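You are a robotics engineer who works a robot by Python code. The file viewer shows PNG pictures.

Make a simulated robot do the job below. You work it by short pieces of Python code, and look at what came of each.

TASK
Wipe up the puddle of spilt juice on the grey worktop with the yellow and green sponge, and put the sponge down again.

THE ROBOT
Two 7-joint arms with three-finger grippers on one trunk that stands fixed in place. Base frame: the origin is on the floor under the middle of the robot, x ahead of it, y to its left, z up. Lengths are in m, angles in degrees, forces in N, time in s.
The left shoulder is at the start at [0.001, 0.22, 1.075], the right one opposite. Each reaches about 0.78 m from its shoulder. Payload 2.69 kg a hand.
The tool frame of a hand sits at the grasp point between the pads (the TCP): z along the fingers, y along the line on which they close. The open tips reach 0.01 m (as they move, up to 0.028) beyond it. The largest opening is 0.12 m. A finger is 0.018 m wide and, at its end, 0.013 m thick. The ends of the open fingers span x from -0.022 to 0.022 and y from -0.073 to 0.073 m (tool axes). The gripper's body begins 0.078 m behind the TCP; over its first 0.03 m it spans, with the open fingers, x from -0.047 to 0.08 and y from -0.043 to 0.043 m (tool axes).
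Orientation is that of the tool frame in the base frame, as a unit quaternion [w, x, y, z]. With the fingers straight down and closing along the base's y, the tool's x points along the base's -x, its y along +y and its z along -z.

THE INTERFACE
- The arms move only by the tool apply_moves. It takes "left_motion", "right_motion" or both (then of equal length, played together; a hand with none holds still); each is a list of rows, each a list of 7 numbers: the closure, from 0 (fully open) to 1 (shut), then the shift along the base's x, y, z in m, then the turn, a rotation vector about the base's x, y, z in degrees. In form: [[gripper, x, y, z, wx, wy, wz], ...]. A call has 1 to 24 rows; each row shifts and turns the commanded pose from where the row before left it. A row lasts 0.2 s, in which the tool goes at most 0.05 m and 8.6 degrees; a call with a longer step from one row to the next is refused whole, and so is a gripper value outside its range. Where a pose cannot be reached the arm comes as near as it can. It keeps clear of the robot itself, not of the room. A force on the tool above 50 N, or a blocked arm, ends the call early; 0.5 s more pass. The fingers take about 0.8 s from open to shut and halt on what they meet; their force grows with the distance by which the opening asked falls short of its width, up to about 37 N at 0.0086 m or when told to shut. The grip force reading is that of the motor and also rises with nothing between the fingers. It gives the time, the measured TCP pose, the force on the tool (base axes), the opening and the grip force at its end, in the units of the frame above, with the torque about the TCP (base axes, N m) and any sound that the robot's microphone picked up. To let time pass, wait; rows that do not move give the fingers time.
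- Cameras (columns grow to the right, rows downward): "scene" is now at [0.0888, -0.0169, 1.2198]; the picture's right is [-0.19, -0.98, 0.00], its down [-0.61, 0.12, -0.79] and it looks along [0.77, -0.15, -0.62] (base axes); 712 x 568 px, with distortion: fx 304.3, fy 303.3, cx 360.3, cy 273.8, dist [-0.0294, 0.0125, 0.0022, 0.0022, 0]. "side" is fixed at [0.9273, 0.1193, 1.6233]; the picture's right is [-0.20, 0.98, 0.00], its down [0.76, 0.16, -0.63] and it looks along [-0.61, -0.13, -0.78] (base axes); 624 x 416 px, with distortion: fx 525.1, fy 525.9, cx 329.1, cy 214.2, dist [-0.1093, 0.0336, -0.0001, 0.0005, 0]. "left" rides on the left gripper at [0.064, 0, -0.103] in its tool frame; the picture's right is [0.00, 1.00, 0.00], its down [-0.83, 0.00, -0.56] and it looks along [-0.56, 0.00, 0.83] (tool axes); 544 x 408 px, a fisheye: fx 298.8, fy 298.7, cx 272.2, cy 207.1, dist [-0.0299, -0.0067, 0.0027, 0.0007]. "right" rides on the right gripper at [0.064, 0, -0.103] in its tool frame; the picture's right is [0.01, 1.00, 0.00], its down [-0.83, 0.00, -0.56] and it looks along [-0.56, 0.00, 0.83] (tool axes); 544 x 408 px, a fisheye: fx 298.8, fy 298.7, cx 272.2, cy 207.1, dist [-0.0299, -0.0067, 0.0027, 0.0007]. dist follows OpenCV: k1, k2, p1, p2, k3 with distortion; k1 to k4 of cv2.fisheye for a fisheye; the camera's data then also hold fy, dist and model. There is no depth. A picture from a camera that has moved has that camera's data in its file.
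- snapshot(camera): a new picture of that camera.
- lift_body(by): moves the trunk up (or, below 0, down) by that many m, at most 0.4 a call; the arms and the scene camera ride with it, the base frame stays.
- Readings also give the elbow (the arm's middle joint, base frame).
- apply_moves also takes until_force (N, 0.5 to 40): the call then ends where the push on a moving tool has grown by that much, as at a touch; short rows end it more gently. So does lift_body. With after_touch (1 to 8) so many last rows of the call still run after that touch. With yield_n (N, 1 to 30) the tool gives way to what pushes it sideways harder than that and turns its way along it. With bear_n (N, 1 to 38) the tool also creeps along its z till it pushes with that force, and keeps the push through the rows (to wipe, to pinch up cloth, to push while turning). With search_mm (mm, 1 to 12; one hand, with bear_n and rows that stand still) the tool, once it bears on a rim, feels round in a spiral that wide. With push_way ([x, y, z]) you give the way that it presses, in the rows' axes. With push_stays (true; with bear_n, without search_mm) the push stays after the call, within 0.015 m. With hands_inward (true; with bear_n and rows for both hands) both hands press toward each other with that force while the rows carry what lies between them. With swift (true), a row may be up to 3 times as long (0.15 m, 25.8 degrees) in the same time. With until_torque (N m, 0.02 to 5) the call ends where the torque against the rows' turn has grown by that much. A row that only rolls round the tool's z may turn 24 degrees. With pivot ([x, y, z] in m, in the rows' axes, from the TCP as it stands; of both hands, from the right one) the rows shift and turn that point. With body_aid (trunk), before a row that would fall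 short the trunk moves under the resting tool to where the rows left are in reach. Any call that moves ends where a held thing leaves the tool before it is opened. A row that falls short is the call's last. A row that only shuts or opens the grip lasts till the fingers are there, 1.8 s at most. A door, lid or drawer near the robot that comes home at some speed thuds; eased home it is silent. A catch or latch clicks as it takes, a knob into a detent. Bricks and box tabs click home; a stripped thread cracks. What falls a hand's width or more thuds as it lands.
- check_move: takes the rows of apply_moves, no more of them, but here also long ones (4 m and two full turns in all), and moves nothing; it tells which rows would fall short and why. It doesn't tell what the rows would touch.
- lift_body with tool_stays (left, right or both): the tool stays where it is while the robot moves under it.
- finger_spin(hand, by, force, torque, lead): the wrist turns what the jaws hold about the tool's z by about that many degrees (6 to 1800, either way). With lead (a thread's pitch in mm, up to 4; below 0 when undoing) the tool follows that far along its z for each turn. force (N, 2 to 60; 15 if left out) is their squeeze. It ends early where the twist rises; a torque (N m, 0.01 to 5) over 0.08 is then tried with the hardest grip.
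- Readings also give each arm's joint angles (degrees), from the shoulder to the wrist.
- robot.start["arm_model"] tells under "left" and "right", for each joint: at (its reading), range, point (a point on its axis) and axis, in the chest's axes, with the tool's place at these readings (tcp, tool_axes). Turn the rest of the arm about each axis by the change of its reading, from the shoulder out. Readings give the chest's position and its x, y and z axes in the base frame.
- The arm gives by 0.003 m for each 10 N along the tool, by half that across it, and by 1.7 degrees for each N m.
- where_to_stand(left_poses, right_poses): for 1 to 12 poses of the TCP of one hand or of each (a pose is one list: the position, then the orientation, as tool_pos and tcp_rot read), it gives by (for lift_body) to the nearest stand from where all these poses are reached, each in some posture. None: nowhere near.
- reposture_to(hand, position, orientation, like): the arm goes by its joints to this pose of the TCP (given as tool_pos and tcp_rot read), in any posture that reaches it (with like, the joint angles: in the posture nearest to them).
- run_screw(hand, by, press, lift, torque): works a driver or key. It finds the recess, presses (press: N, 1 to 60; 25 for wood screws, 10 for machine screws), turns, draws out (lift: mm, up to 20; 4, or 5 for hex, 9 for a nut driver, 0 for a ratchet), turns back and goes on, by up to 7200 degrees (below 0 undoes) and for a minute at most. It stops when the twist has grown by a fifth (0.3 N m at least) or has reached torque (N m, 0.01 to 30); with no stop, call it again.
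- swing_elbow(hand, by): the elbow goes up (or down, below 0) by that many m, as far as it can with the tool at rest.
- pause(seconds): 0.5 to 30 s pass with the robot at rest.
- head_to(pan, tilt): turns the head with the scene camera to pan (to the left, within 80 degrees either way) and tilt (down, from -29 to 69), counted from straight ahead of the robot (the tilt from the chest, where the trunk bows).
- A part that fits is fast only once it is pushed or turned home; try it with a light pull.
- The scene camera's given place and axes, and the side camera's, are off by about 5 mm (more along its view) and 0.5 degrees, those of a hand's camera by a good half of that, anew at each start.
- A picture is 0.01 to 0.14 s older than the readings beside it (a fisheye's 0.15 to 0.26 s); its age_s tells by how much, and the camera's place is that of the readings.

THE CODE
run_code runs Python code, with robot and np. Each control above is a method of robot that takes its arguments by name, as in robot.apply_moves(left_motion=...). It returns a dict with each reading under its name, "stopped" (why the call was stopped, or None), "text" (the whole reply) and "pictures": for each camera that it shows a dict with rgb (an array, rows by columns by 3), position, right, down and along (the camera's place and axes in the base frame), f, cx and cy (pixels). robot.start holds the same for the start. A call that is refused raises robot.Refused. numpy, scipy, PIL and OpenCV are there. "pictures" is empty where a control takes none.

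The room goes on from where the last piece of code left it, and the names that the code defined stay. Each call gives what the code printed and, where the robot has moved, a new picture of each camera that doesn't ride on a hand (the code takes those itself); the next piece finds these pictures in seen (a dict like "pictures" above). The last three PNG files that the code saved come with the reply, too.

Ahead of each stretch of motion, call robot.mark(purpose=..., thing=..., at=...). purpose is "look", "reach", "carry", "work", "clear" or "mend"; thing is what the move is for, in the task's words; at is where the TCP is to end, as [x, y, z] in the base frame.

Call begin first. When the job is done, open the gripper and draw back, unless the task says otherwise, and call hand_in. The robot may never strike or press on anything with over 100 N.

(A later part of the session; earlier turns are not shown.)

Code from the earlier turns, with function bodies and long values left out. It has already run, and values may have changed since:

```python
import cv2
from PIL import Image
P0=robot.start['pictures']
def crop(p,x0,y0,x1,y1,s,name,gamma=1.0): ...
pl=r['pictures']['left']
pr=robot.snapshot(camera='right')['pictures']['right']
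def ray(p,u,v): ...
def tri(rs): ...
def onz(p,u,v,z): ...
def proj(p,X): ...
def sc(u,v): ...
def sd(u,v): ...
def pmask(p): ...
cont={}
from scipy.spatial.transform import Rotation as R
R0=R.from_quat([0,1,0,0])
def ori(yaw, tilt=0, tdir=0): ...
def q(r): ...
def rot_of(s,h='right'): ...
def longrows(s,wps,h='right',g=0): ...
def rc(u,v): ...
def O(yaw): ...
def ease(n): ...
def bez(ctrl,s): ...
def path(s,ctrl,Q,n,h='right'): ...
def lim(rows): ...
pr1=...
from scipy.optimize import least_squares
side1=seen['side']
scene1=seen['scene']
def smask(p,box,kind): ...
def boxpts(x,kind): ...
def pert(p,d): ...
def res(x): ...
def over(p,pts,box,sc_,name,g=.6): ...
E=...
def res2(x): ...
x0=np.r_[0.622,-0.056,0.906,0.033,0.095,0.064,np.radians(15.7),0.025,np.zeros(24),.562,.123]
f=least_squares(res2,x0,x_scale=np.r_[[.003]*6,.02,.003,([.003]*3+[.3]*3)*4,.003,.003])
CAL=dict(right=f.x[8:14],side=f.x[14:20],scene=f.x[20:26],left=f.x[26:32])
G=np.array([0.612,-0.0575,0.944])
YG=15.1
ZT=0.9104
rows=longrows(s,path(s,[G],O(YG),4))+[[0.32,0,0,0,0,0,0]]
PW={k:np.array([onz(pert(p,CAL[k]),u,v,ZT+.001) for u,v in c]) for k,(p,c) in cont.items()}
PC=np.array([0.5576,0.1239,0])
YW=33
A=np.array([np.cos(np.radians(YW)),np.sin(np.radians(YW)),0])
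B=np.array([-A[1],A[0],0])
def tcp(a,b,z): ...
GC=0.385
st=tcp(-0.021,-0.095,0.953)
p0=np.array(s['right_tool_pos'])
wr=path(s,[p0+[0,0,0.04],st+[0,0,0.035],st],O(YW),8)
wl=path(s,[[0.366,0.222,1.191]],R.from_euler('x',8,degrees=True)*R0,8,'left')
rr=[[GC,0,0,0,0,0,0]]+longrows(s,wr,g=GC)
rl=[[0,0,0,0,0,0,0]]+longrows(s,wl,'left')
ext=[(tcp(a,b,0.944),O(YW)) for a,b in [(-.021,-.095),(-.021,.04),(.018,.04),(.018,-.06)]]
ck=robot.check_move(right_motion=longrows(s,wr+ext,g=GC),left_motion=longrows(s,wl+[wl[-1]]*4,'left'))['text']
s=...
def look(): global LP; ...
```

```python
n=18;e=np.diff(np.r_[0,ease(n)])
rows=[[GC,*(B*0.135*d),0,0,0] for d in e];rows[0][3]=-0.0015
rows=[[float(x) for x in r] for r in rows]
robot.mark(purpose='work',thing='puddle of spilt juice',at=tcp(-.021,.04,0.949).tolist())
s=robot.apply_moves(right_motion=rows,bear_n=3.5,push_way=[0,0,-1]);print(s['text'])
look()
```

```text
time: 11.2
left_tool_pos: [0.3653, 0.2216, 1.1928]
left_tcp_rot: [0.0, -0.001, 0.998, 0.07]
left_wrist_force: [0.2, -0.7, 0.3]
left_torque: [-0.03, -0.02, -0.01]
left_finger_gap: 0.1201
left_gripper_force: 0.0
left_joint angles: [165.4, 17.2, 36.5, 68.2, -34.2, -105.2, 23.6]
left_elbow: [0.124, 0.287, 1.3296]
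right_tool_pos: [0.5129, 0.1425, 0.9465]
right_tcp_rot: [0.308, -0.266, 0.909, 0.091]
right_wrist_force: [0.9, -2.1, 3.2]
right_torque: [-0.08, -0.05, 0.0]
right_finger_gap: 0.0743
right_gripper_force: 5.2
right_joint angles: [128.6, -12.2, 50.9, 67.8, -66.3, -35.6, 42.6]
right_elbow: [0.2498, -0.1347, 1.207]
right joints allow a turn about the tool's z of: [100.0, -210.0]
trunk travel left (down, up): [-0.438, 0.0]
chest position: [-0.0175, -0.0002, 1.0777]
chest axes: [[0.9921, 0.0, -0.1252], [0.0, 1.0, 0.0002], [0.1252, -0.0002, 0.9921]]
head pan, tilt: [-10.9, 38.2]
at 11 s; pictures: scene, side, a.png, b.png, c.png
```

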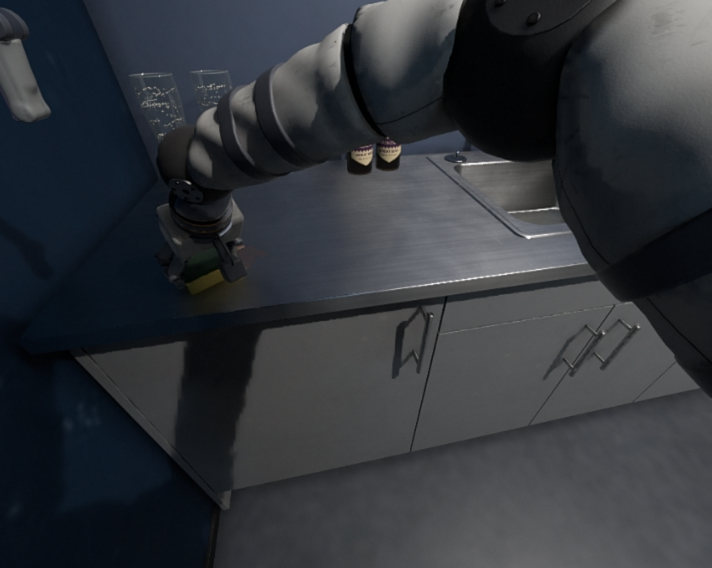

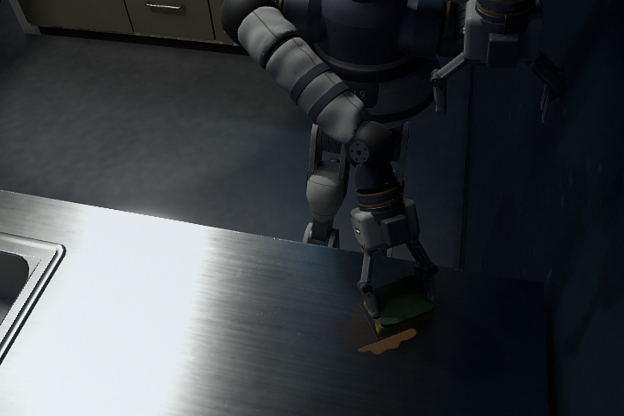

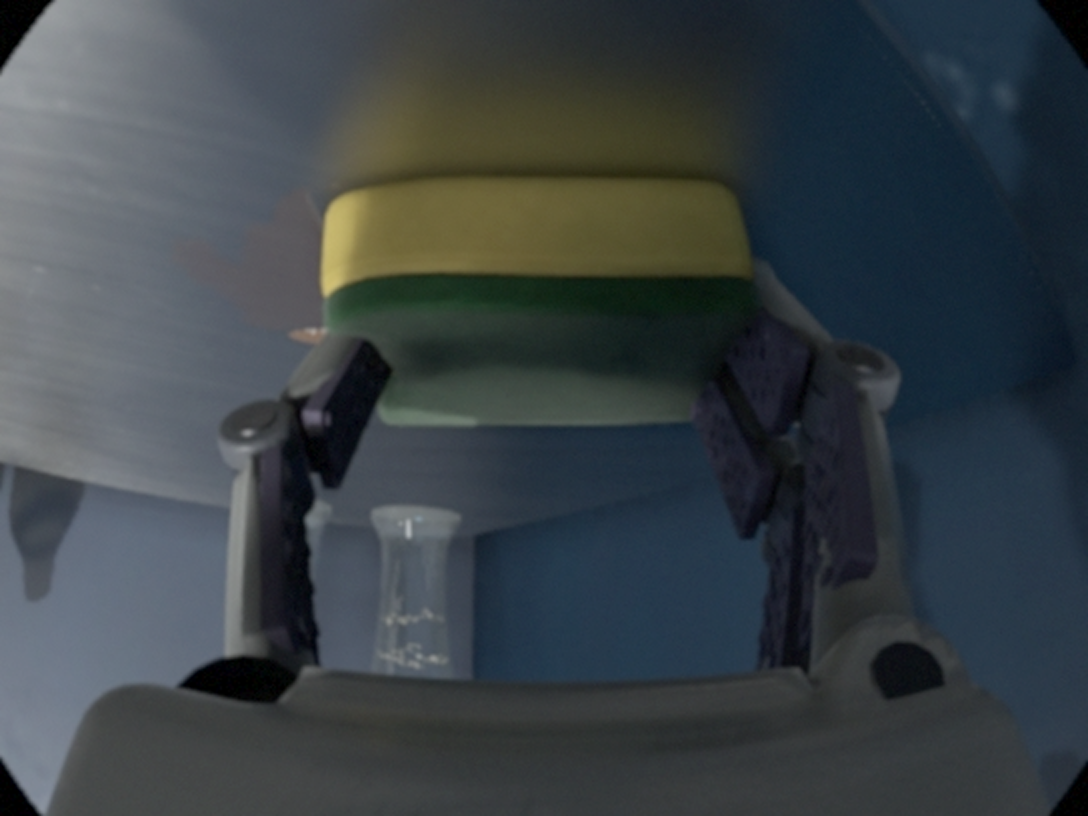

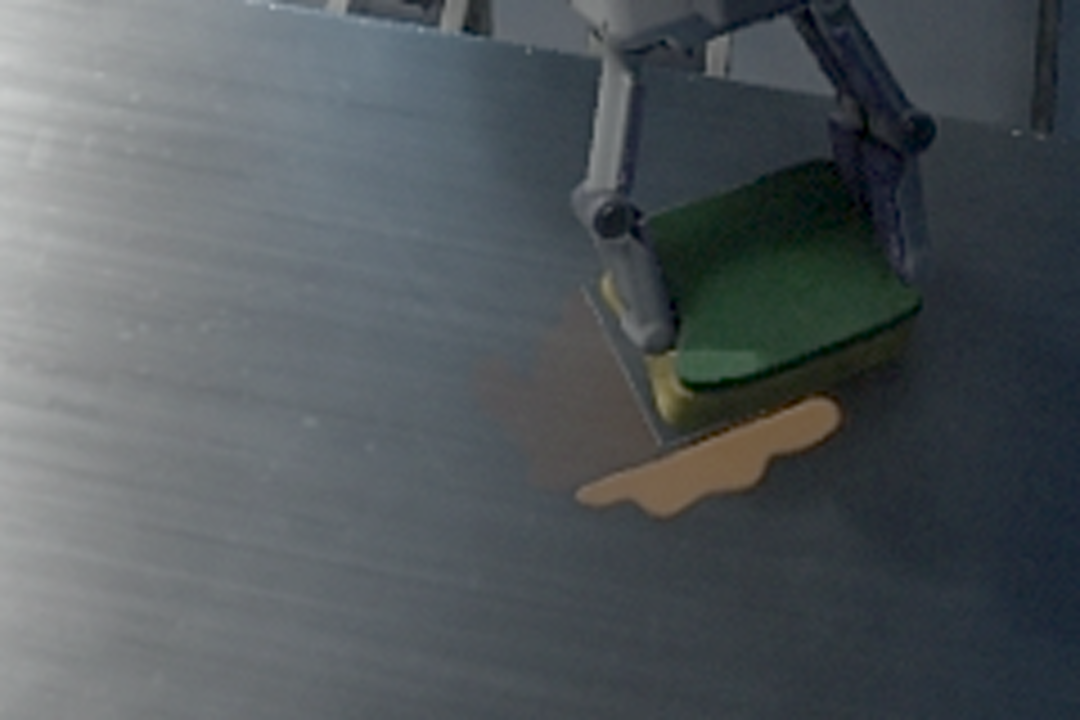

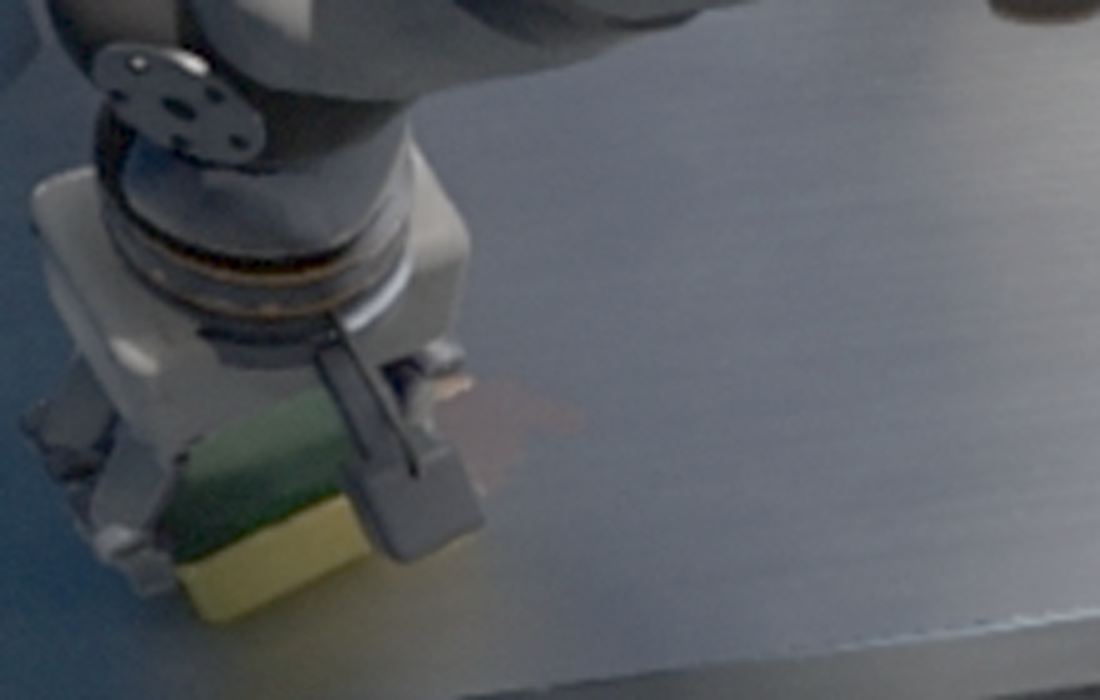

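```python
def ab(X): X=np.array(X)-PC;return np.round([X@A,X@B],4)
for uv in [(472,375),(575,495),(660,520),(843,410),(585,290),(665,445),(535,480),(760,490)]:
    print(uv,ab(onz(pert(LP['side'],CAL['side']),230+uv[0]/4.5-.5,240+uv[1]/4.5-.5,ZT)))
def cur_ab(s): return ab(s['right_tool_pos'])+[0.0045,-0.001]
from scipy.interpolate import PchipInterpolator
def wiperows(s,pts,n):
    P=np.vstack([cur_ab(s),pts]);d=np.r_[0,np.cumsum(np.linalg.norm(np.diff(P,axis=0),axis=1))]
    f_=PchipInterpolator(d,P);w=np.ones(n);w[[0,-1]]=.45;w[[1,-2]]=.8
    Q=f_(np.r_[0,np.cumsum(w)]/w.sum()*d[-1])
    return [[GC,*[float(x) for x in da*A+db*B],0,0,0] for da,db in np.diff(Q,axis=0)]
rows=wiperows(s,[(-0.004,0.046),(0.010,0.040),(0.014,0.022),(0.014,-0.075),(0.008,-0.092)],24)
ck=robot.check_move(right_motion=rows)['text'];print(ck,lim(rows))
if ck.startswith('every'):
    robot.mark(purpose='work',thing='puddle of spilt juice',at=tcp(.008,-.092,0.9465).tolist())
    s=robot.apply_moves(right_motion=rows,bear_n=3.5,push_way=[0,0,-1]);print(s['text'])
    look()
```

```text
(472, 375) [-0.0331 -0.0573]
(575, 495) [ 0.0192 -0.0421]
(660, 520) [ 0.0372 -0.0199]
(843, 410) [0.0237 0.0531]
(585, 290) [-0.0493 -0.0092]
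(665, 445) [ 0.0136 -0.0075]
(535, 480) [ 0.0097 -0.0522]
(760, 490) [0.0395 0.0148]
every row is in reach (np.float64(0.00830191807731587), np.float64(0.0))
time: 16.3
left_tool_pos: [0.3652, 0.2219, 1.1928]
left_tcp_rot: [0.0, -0.001, 0.998, 0.07]
left_wrist_force: [0.5, 0.1, 0.9]
left_torque: [-0.03, 0.01, 0.01]
left_finger_gap: 0.1201
left_gripper_force: 0.0
left_joint angles: [165.5, 17.2, 36.5, 68.2, -34.2, -105.1, 23.6]
left_elbow: [0.124, 0.287, 1.3296]
right_tool_pos: [0.6105, 0.0535, 0.9464]
right_tcp_rot: [0.305, -0.269, 0.909, 0.094]
right_wrist_force: [-0.5, 0.0, 3.5]
right_torque: [0.08, 0.0, 0.01]
right_finger_gap: 0.0743
right_gripper_force: 5.0
right_joint angles: [115.8, -3.8, 55.8, 46.0, -57.9, -43.1, 10.8]
right_elbow: [0.2772, -0.1767, 1.1523]
right joints allow a turn about the tool's z of: [190.0, -180.0]
trunk travel left (down, up): [-0.438, 0.0]
chest position: [-0.0177, 0.0001, 1.0777]
chest axes: [[0.9921, 0.0, -0.1251], [0.0, 1.0, -0.0001], [0.1251, 0.0001, 0.9921]]
head pan, tilt: [-10.9, 38.2]
at 16 s; pictures: scene, side, a.png, b.png, c.png
```

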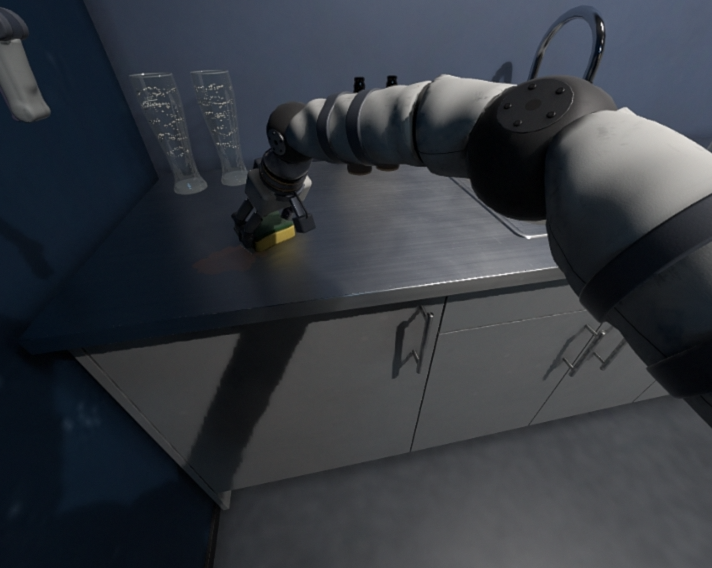

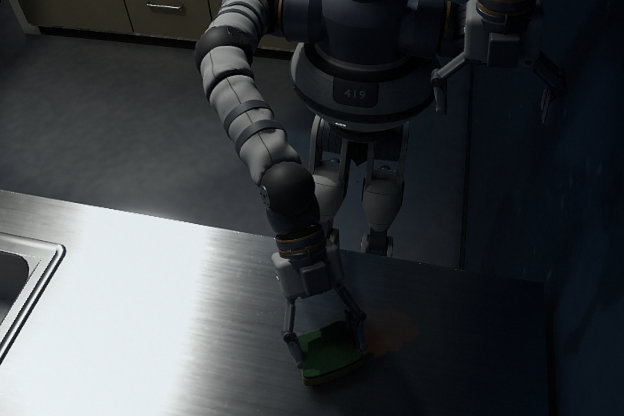

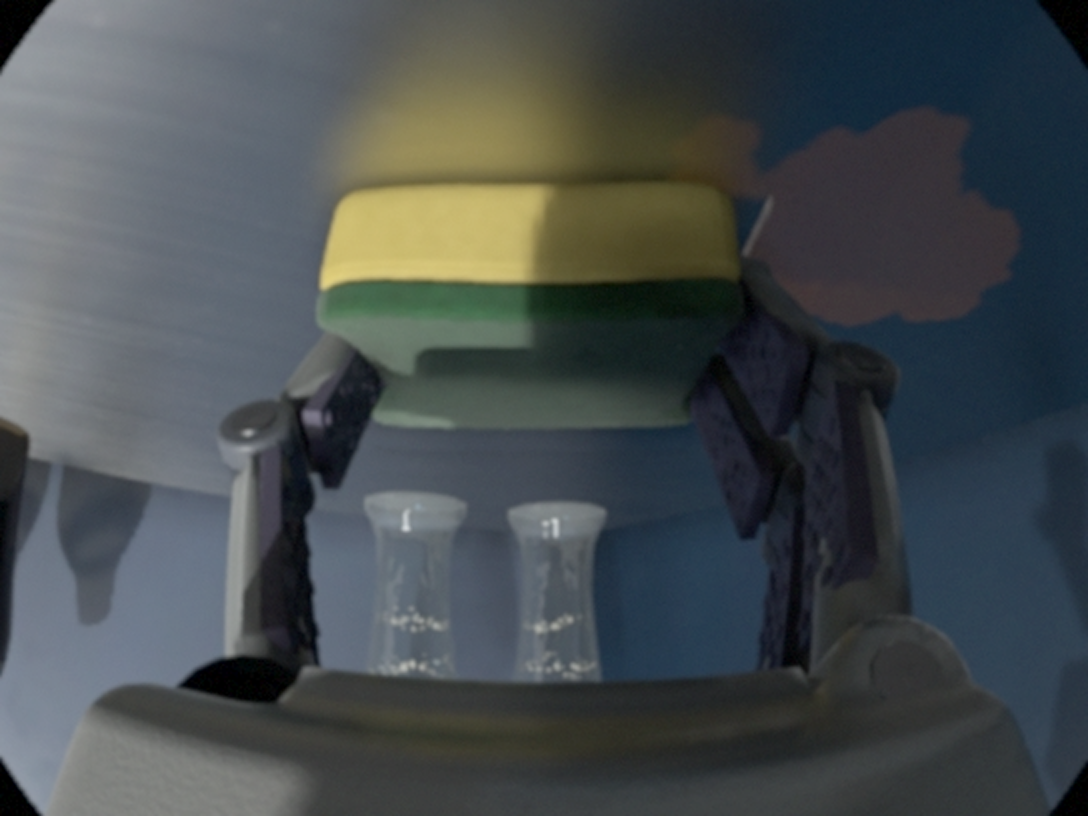

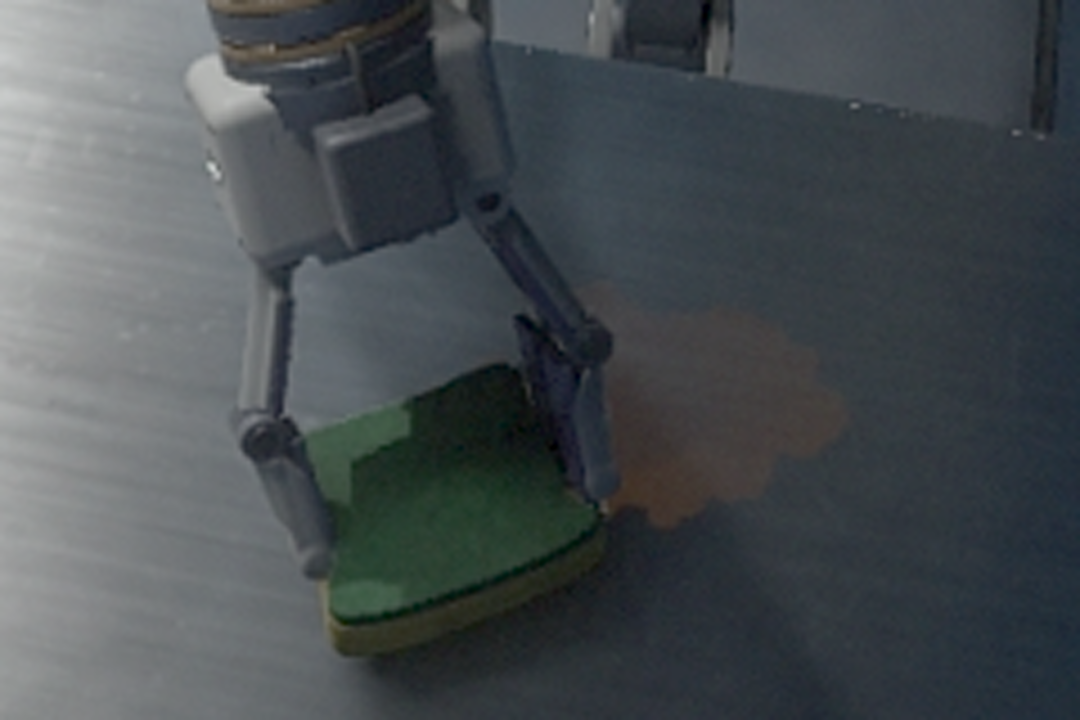

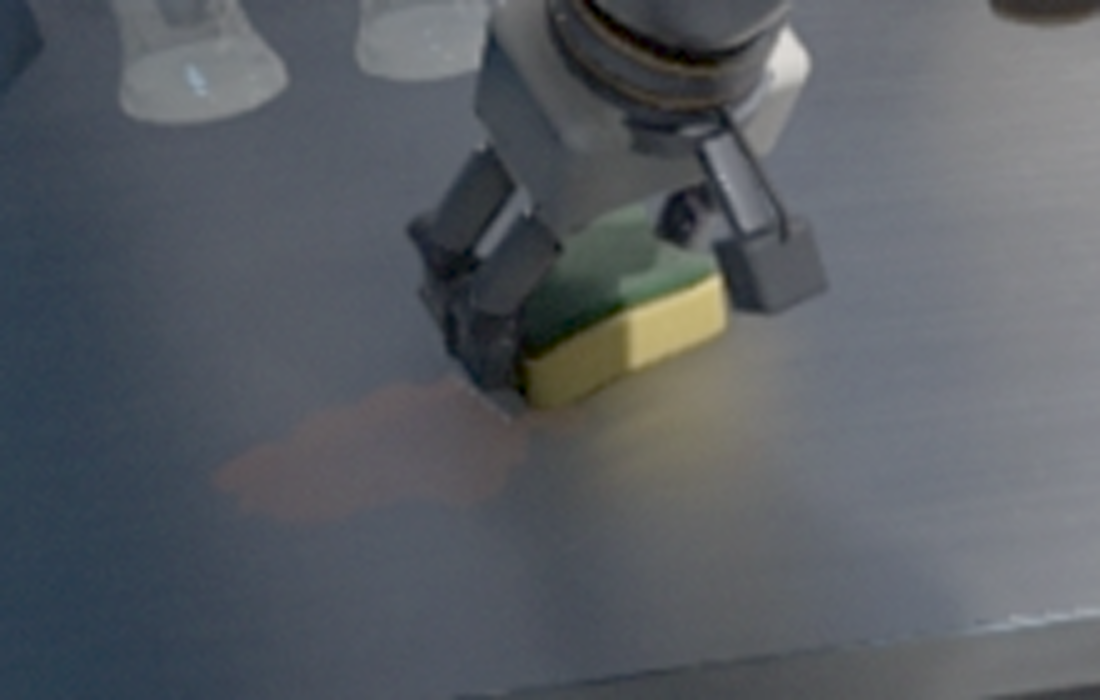

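```python
def ortho(p,cam,half=0.11,res=0.0004,g=0.6):
    p=pert(p,CAL[cam]);t=np.arange(-half,half,res);bb,aa=np.meshgrid(-t,-t)
    X=PC+aa[...,None]*A+bb[...,None]*B+[0,0,ZT]
    uv=proj(p,X.reshape(-1,3)).reshape(len(t),len(t),2).astype(np.float32)
    im=cv2.remap(p['rgb'],uv[...,0],uv[...,1],cv2.INTER_CUBIC)
    im=((im/255)**g*255).astype(np.uint8)
    for v in np.arange(-.1,.101,.02):
        for w in np.arange(-.1,.101,.02): cv2.circle(im,(int((half-v)/res),int((half-w)/res)),3 if abs(v)+abs(w)<1e-6 else 1,(255,255,255),-1)
    return im
def omap(name='a.png'):
    Image.fromarray(np.vstack([np.hstack([ortho(LP[c],c) for c in cc]) for cc in [('right','left'),('side','scene')]])).save(name)
omap()
T=np.array(s['right_tool_pos']);Rm=rot_of(s)
for uv,y in [((752,260),.042),((365,340),-.0372),((392,372),-.0372),((692,400),.0372)]:
    o,d=ray(pert(LP['right'],CAL['right']),uv[0]/2,uv[1]/2);o=Rm.inv().apply(o-T);d=Rm.inv().apply(d);X=o+d*(y-o[1])/d[1];print(X,T+Rm.apply(X))
```

```text
[0.0279 0.042  0.0028] [0.5703 0.0776 0.9275]
[ 0.0096 -0.0372  0.0027] [0.6258 0.0191 0.9382]
[-0.0078 -0.0372  0.0193] [0.6457 0.0321 0.9355]
[-0.0135  0.0372  0.0157] [0.6071 0.0957 0.9423]
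at 16 s; pictures: a.png
```

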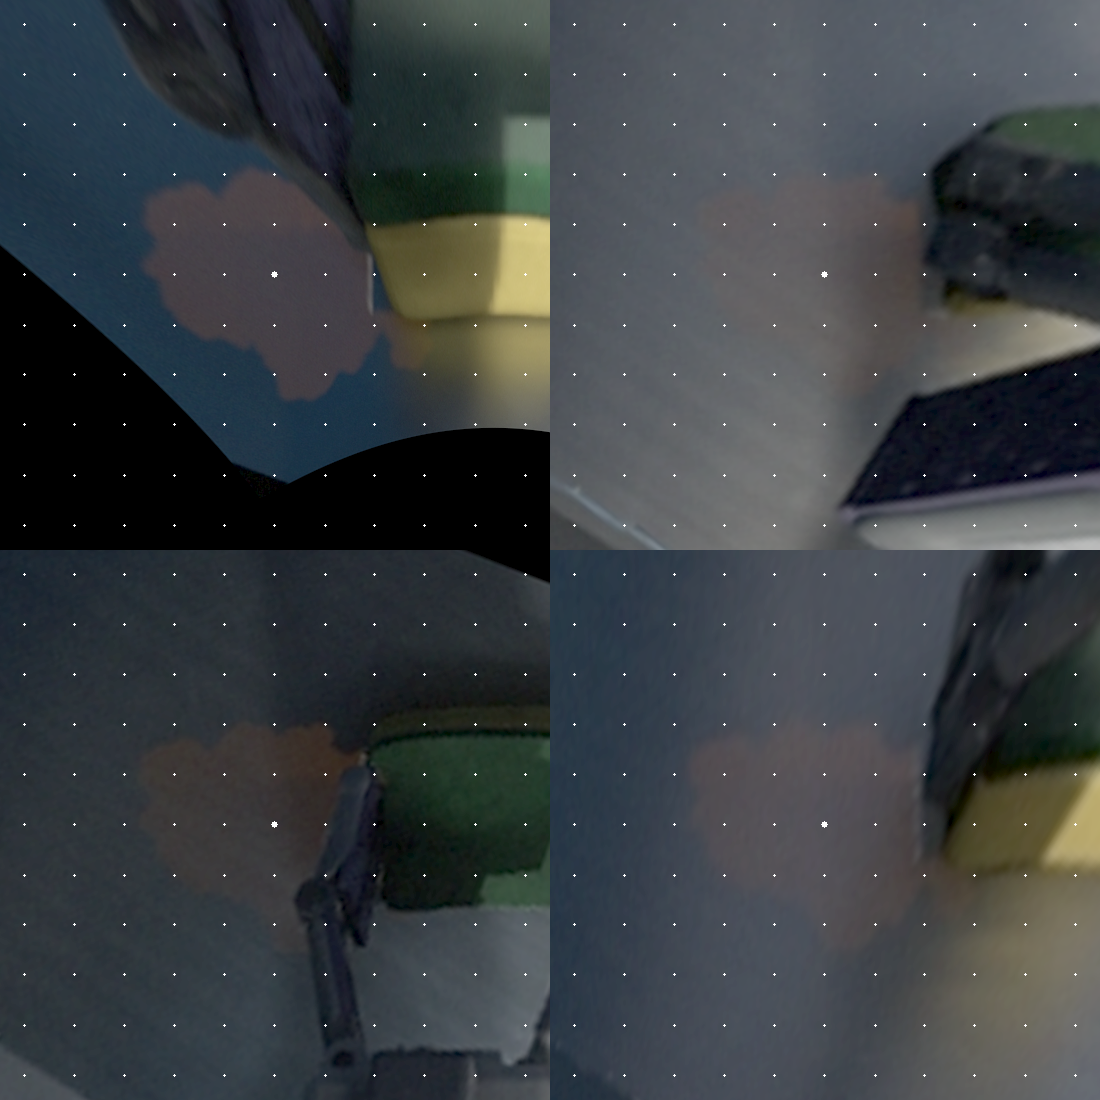

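```python
def brief(s): print({k:s[k] for k in ['time','stopped','right_tool_pos','right_wrist_force','right_torque','right_finger_gap','right_gripper_force']})
rows=wiperows(s,[(-0.012,-0.086),(-0.024,-0.065),(-0.024,0.02),(-0.016,0.043),(-0.002,0.05)],18)
ck=robot.check_move(right_motion=rows)['text'];print(ck,lim(rows))
if ck.startswith('every'):
    robot.mark(purpose='work',thing='puddle of spilt juice',at=tcp(-.002,.05,0.945).tolist())
    s=robot.apply_moves(right_motion=rows,bear_n=4.5,push_way=[0,0,-1]);brief(s)
    rows=wiperows(s,[(0.011,0.041),(0.015,0.022),(0.015,-0.075),(0.008,-0.095)],18)
    ck=robot.check_move(right_motion=rows)['text'];print(ck,lim(rows))
    if ck.startswith('every') and not s['stopped'] and s['right_tool_pos'][2]>0.9415:
        robot.mark(purpose='work',thing='puddle of spilt juice',at=tcp(.008,-.095,0.945).tolist())
        s=robot.apply_moves(right_motion=rows,bear_n=4.5,push_way=[0,0,-1]);brief(s)
look();omap('c.png')
```

```text
every row is in reach (np.float64(0.011827755514096162), np.float64(0.0))
{'time': 20.4, 'stopped': None, 'right_tool_pos': [0.5234, 0.1607, 0.9457], 'right_wrist_force': [-1.3, -3.1, 4.0], 'right_torque': [-0.02, -0.01, 0.0], 'right_finger_gap': 0.0748, 'right_gripper_force': 6.4}
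every row is in reach (np.float64(0.009890503298873542), np.float64(0.0))
{'time': 24.5, 'stopped': None, 'right_tool_pos': [0.612, 0.048, 0.9456], 'right_wrist_force': [-1.1, 2.3, 3.8], 'right_torque': [0.09, -0.02, 0.0], 'right_finger_gap': 0.0748, 'right_gripper_force': 5.6}
at 25 s; pictures: scene, side, a.png, b.png, c.png
```

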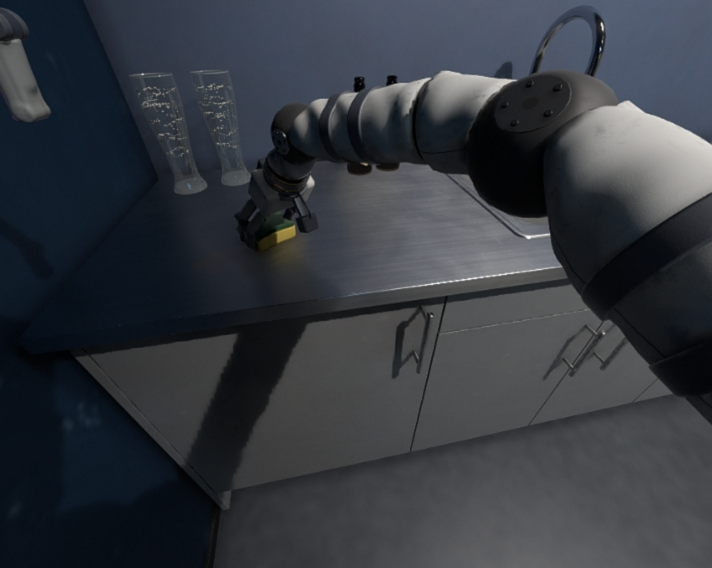

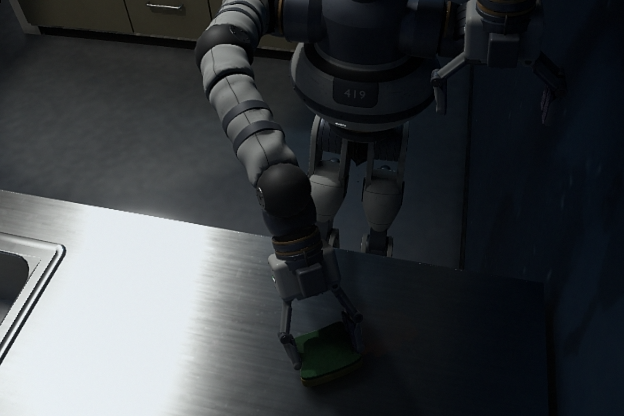

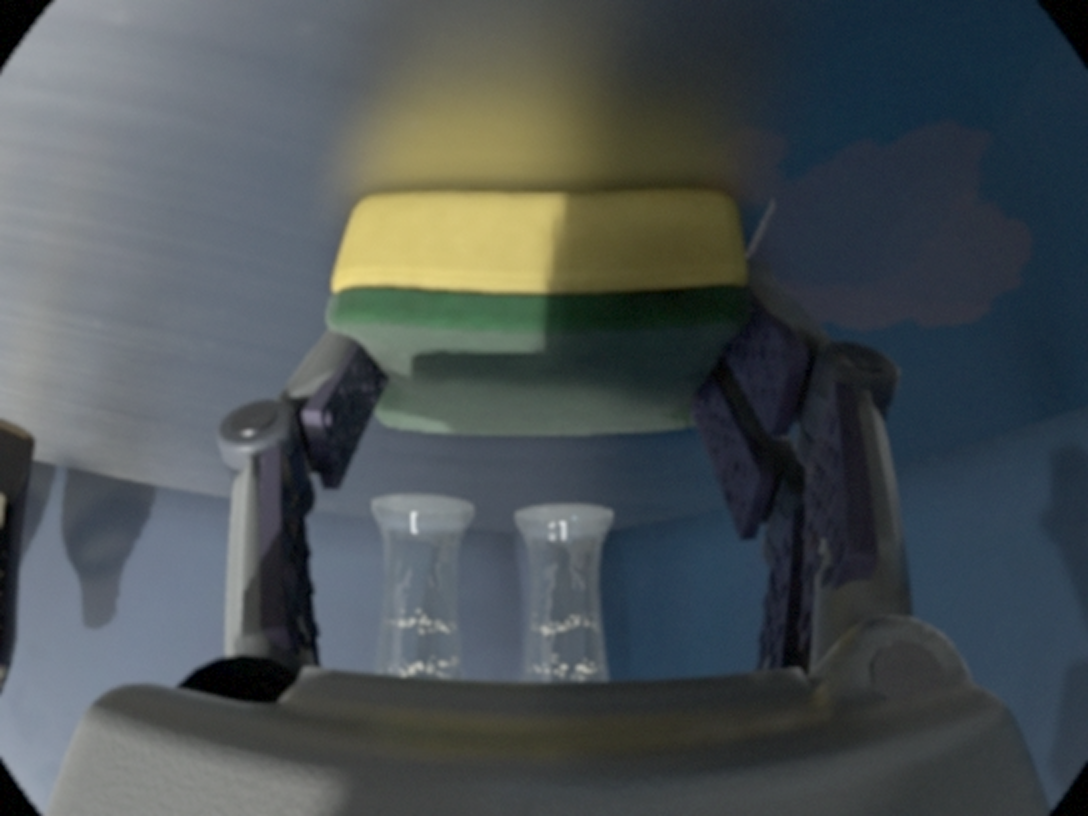

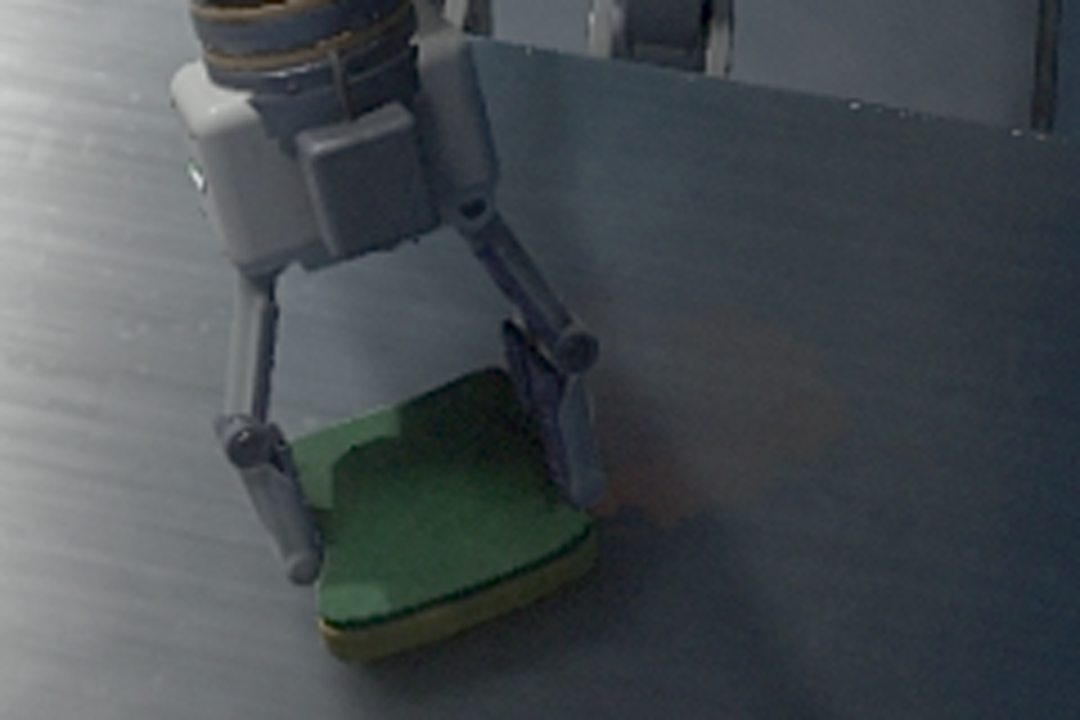

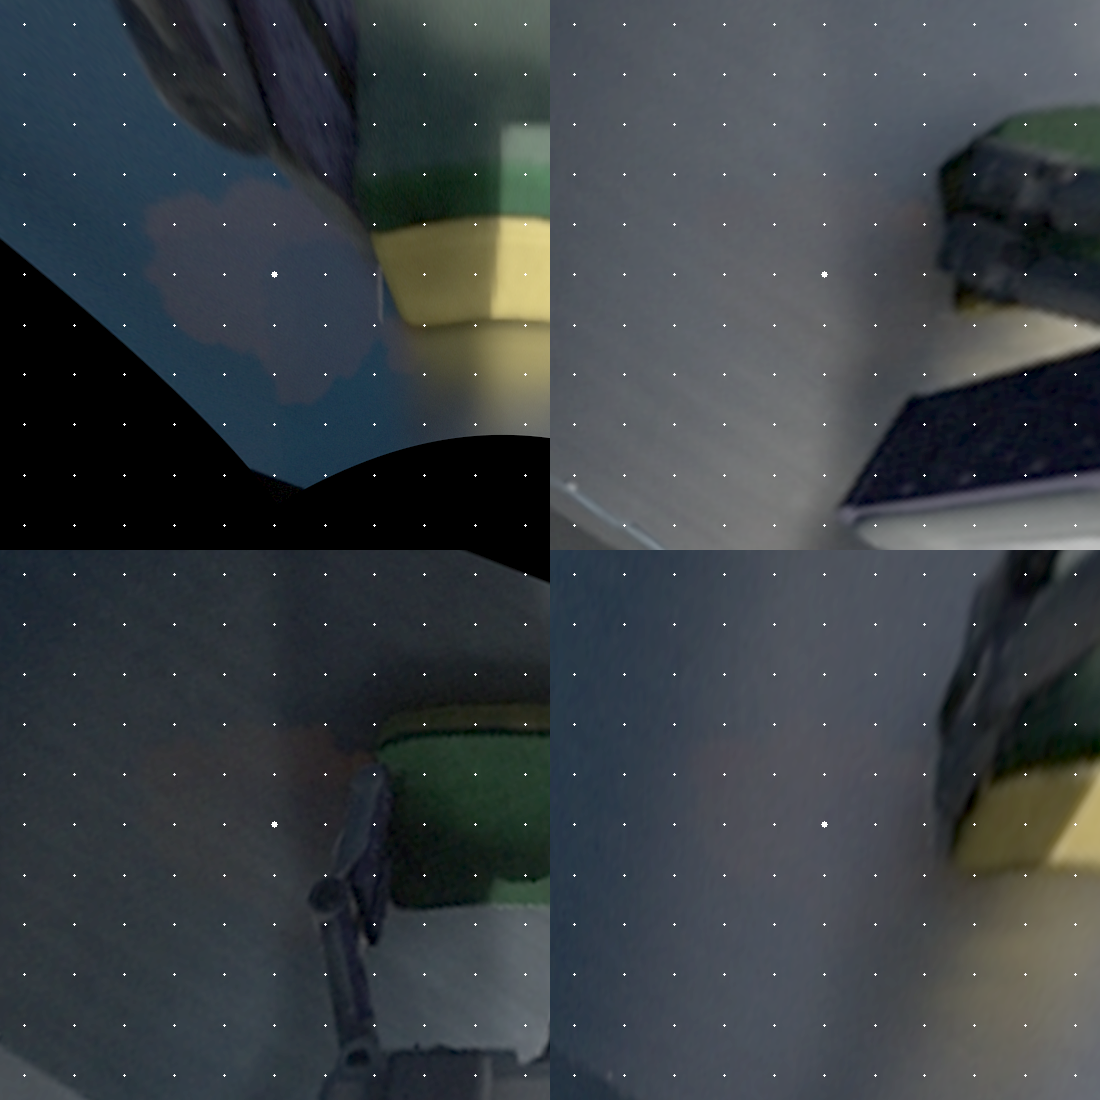

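```python
def loop(F=5):
    global s
    rows=wiperows(s,[(-0.011,-0.087),(-0.023,-0.065),(-0.023,0.025),(-0.015,0.052),(-0.002,0.06)],17)
    ck=robot.check_move(right_motion=rows)['text'];print(ck,lim(rows))
    if not ck.startswith('every'): return
    robot.mark(purpose='work',thing='puddle of spilt juice',at=tcp(-.002,.06,0.945).tolist())
    s=robot.apply_moves(right_motion=rows,bear_n=F,push_way=[0,0,-1]);brief(s)
    rows=wiperows(s,[(0.012,0.051),(0.017,0.03),(0.017,-0.075),(0.008,-0.095)],17)
    ck=robot.check_move(right_motion=rows)['text'];print(ck,lim(rows))
    if ck.startswith('every') and not s['stopped'] and s['right_tool_pos'][2]>0.9415:
        robot.mark(purpose='work',thing='puddle of spilt juice',at=tcp(.008,-.095,0.945).tolist())
        s=robot.apply_moves(right_motion=rows,bear_n=F,push_way=[0,0,-1]);brief(s)
loop();look();omap('c.png')
```

```text
every row is in reach (np.float64(0.012507650370065222), np.float64(0.0))
{'time': 28.4, 'stopped': None, 'right_tool_pos': [0.519, 0.1704, 0.945], 'right_wrist_force': [-0.2, -2.1, 5.1], 'right_torque': [-0.06, -0.06, -0.05], 'right_finger_gap': 0.0748, 'right_gripper_force': 6.1}
every row is in reach (np.float64(0.011490057981041035), np.float64(0.0))
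{'time': 32.2, 'stopped': None, 'right_tool_pos': [0.6119, 0.0484, 0.9447], 'right_wrist_force': [-0.7, 1.7, 4.1], 'right_torque': [0.08, -0.03, 0.01], 'right_finger_gap': 0.0748, 'right_gripper_force': 5.8}
at 32 s; pictures: scene, side, a.png, b.png, c.png
```

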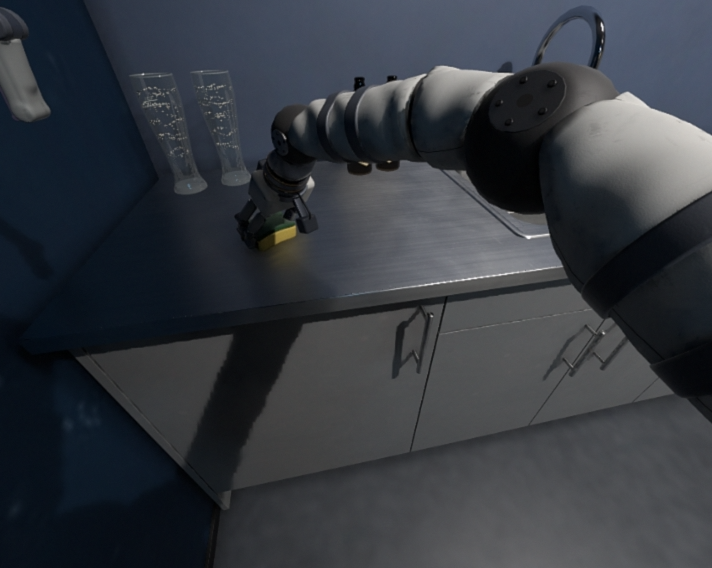

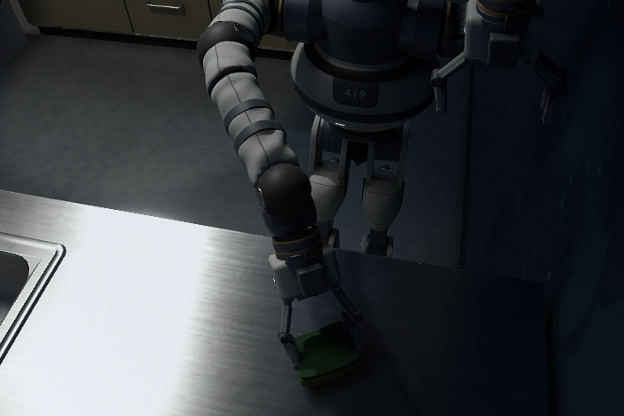

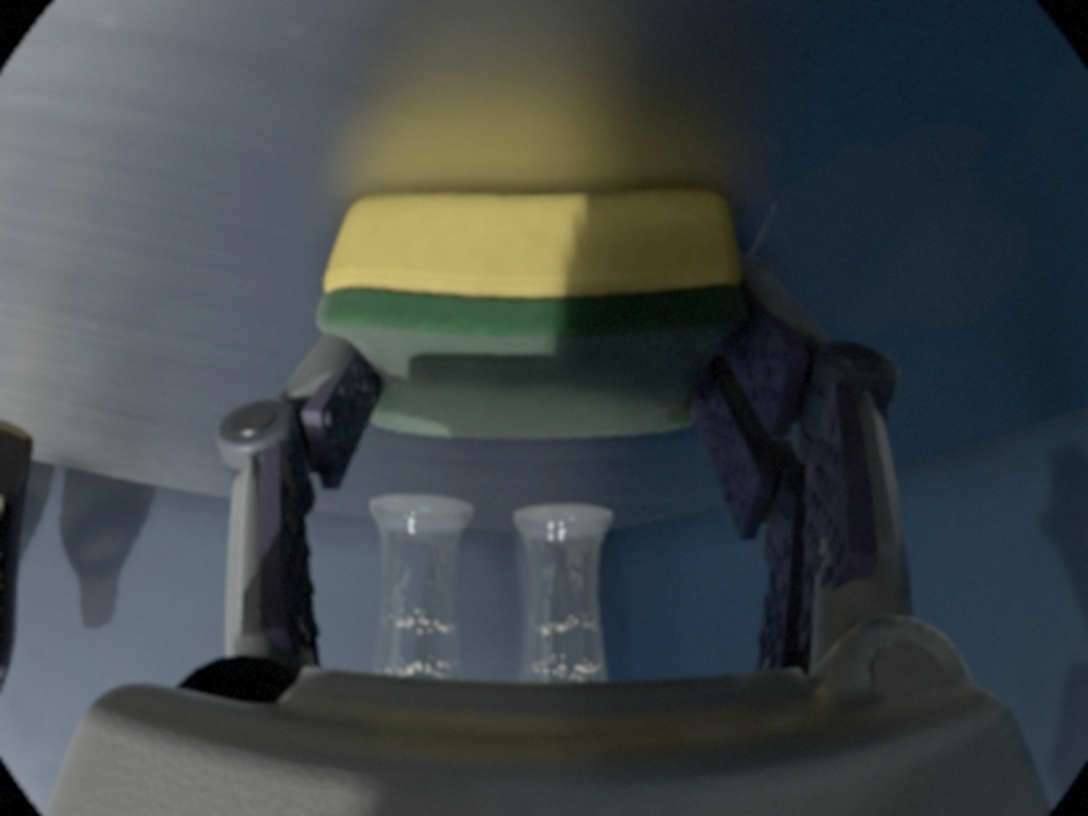

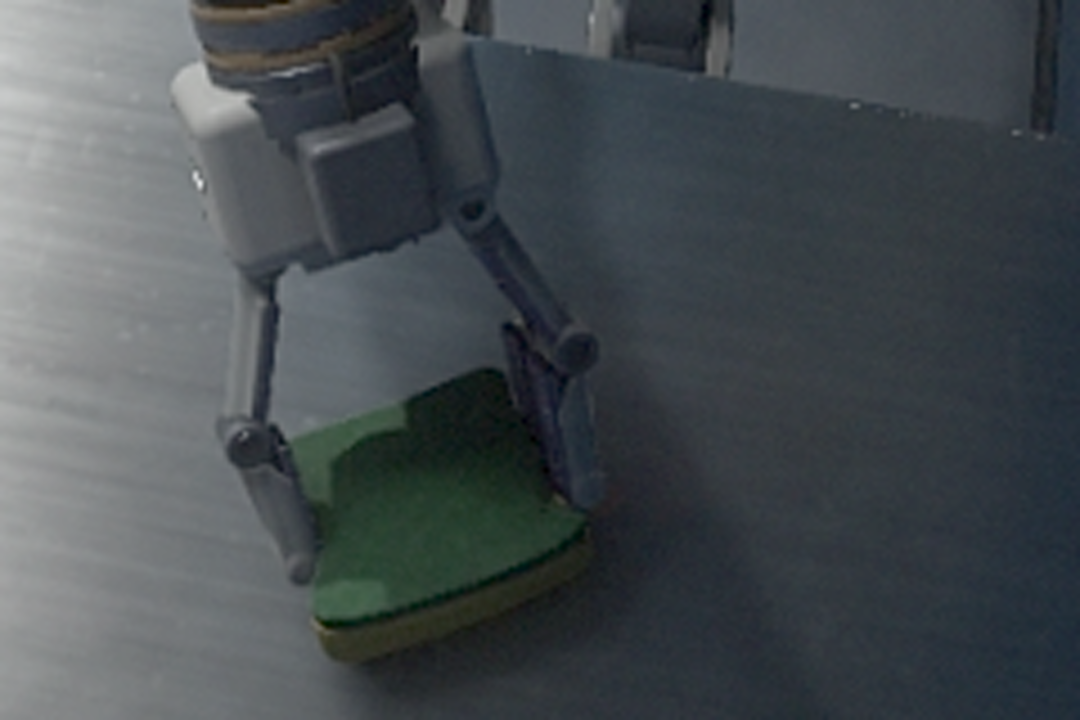

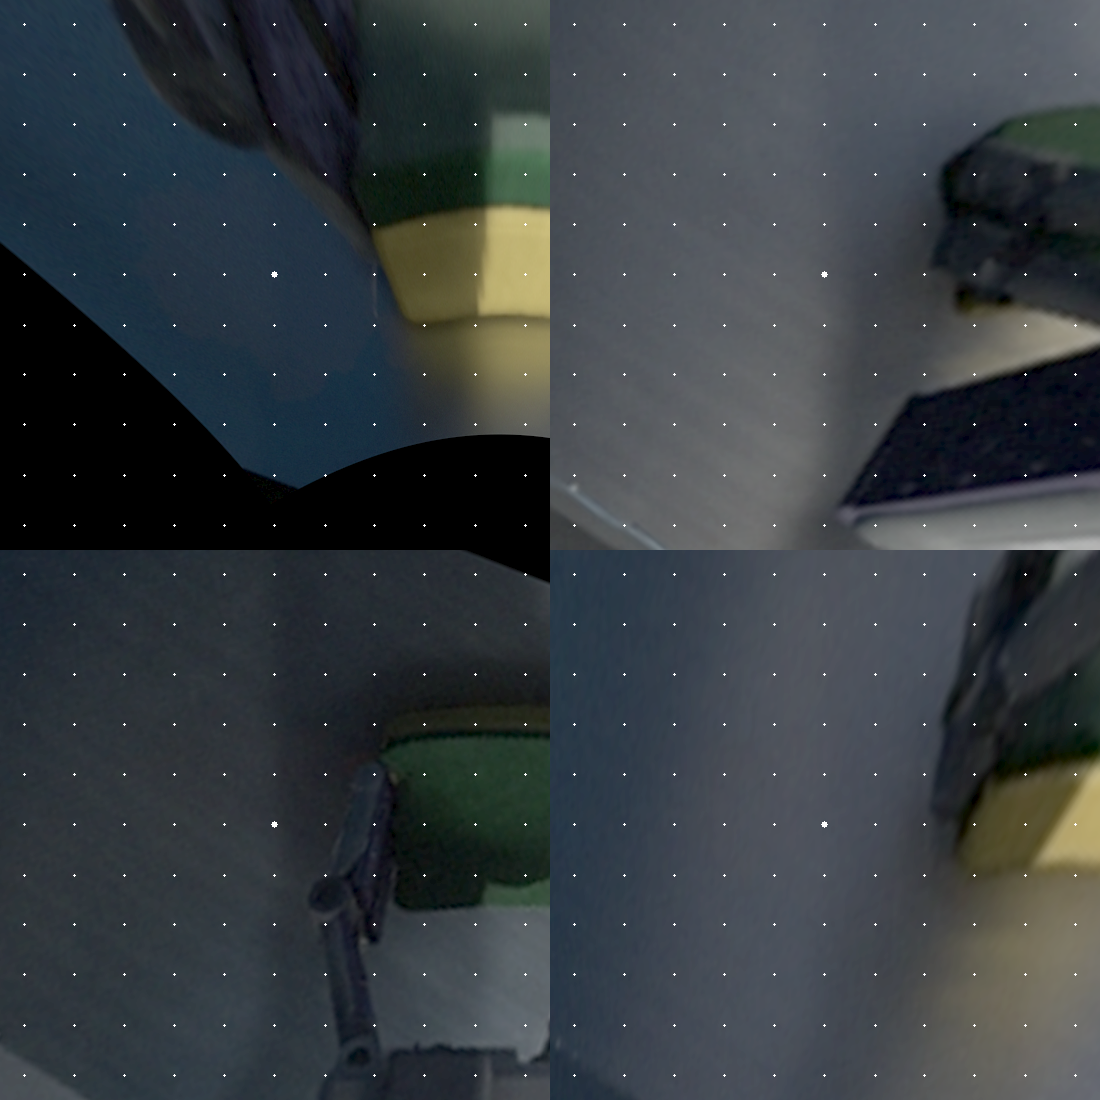

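```python
def avg(c,n=6):
    ps=[robot.snapshot(camera=c)['pictures'][c] for _ in range(n)];p=dict(ps[0]);p['rgb']=np.mean([x['rgb'] for x in ps],0);return p
def enh(p,box,lo,hi,k=3):
    x0,y0,x1,y1=box;a=cv2.GaussianBlur(p['rgb'].astype(np.float32),(0,0),1.0)[y0:y1,x0:x1]
    r=(a[...,0]+5)/(a[...,2]+5);return cv2.resize((np.clip((r-lo)/(hi-lo),0,1)*255).astype(np.uint8),None,fx=k,fy=k)
before=LP['right']
loop();look()
Image.fromarray(np.hstack([enh(before,(350,30,544,200),.25,.8),enh(LP['right'],(350,30,544,200),.25,.8)])).save('c.png')
```

```text
every row is in reach (np.float64(0.012528338202145712), np.float64(0.0))
{'time': 36.1, 'stopped': None, 'right_tool_pos': [0.5184, 0.1684, 0.9452], 'right_wrist_force': [-1.4, -1.7, 3.5], 'right_torque': [-0.05, 0.0, 0.0], 'right_finger_gap': 0.0748, 'right_gripper_force': 6.5}
every row is in reach (np.float64(0.011736742116704032), np.float64(0.0))
{'time': 40.0, 'stopped': None, 'right_tool_pos': [0.6114, 0.0499, 0.9446], 'right_wrist_force': [-0.4, 1.3, 4.4], 'right_torque': [0.06, 0.01, 0.03], 'right_finger_gap': 0.0748, 'right_gripper_force': 5.7}
at 40 s; pictures: scene, side, a.png, b.png, c.png
```

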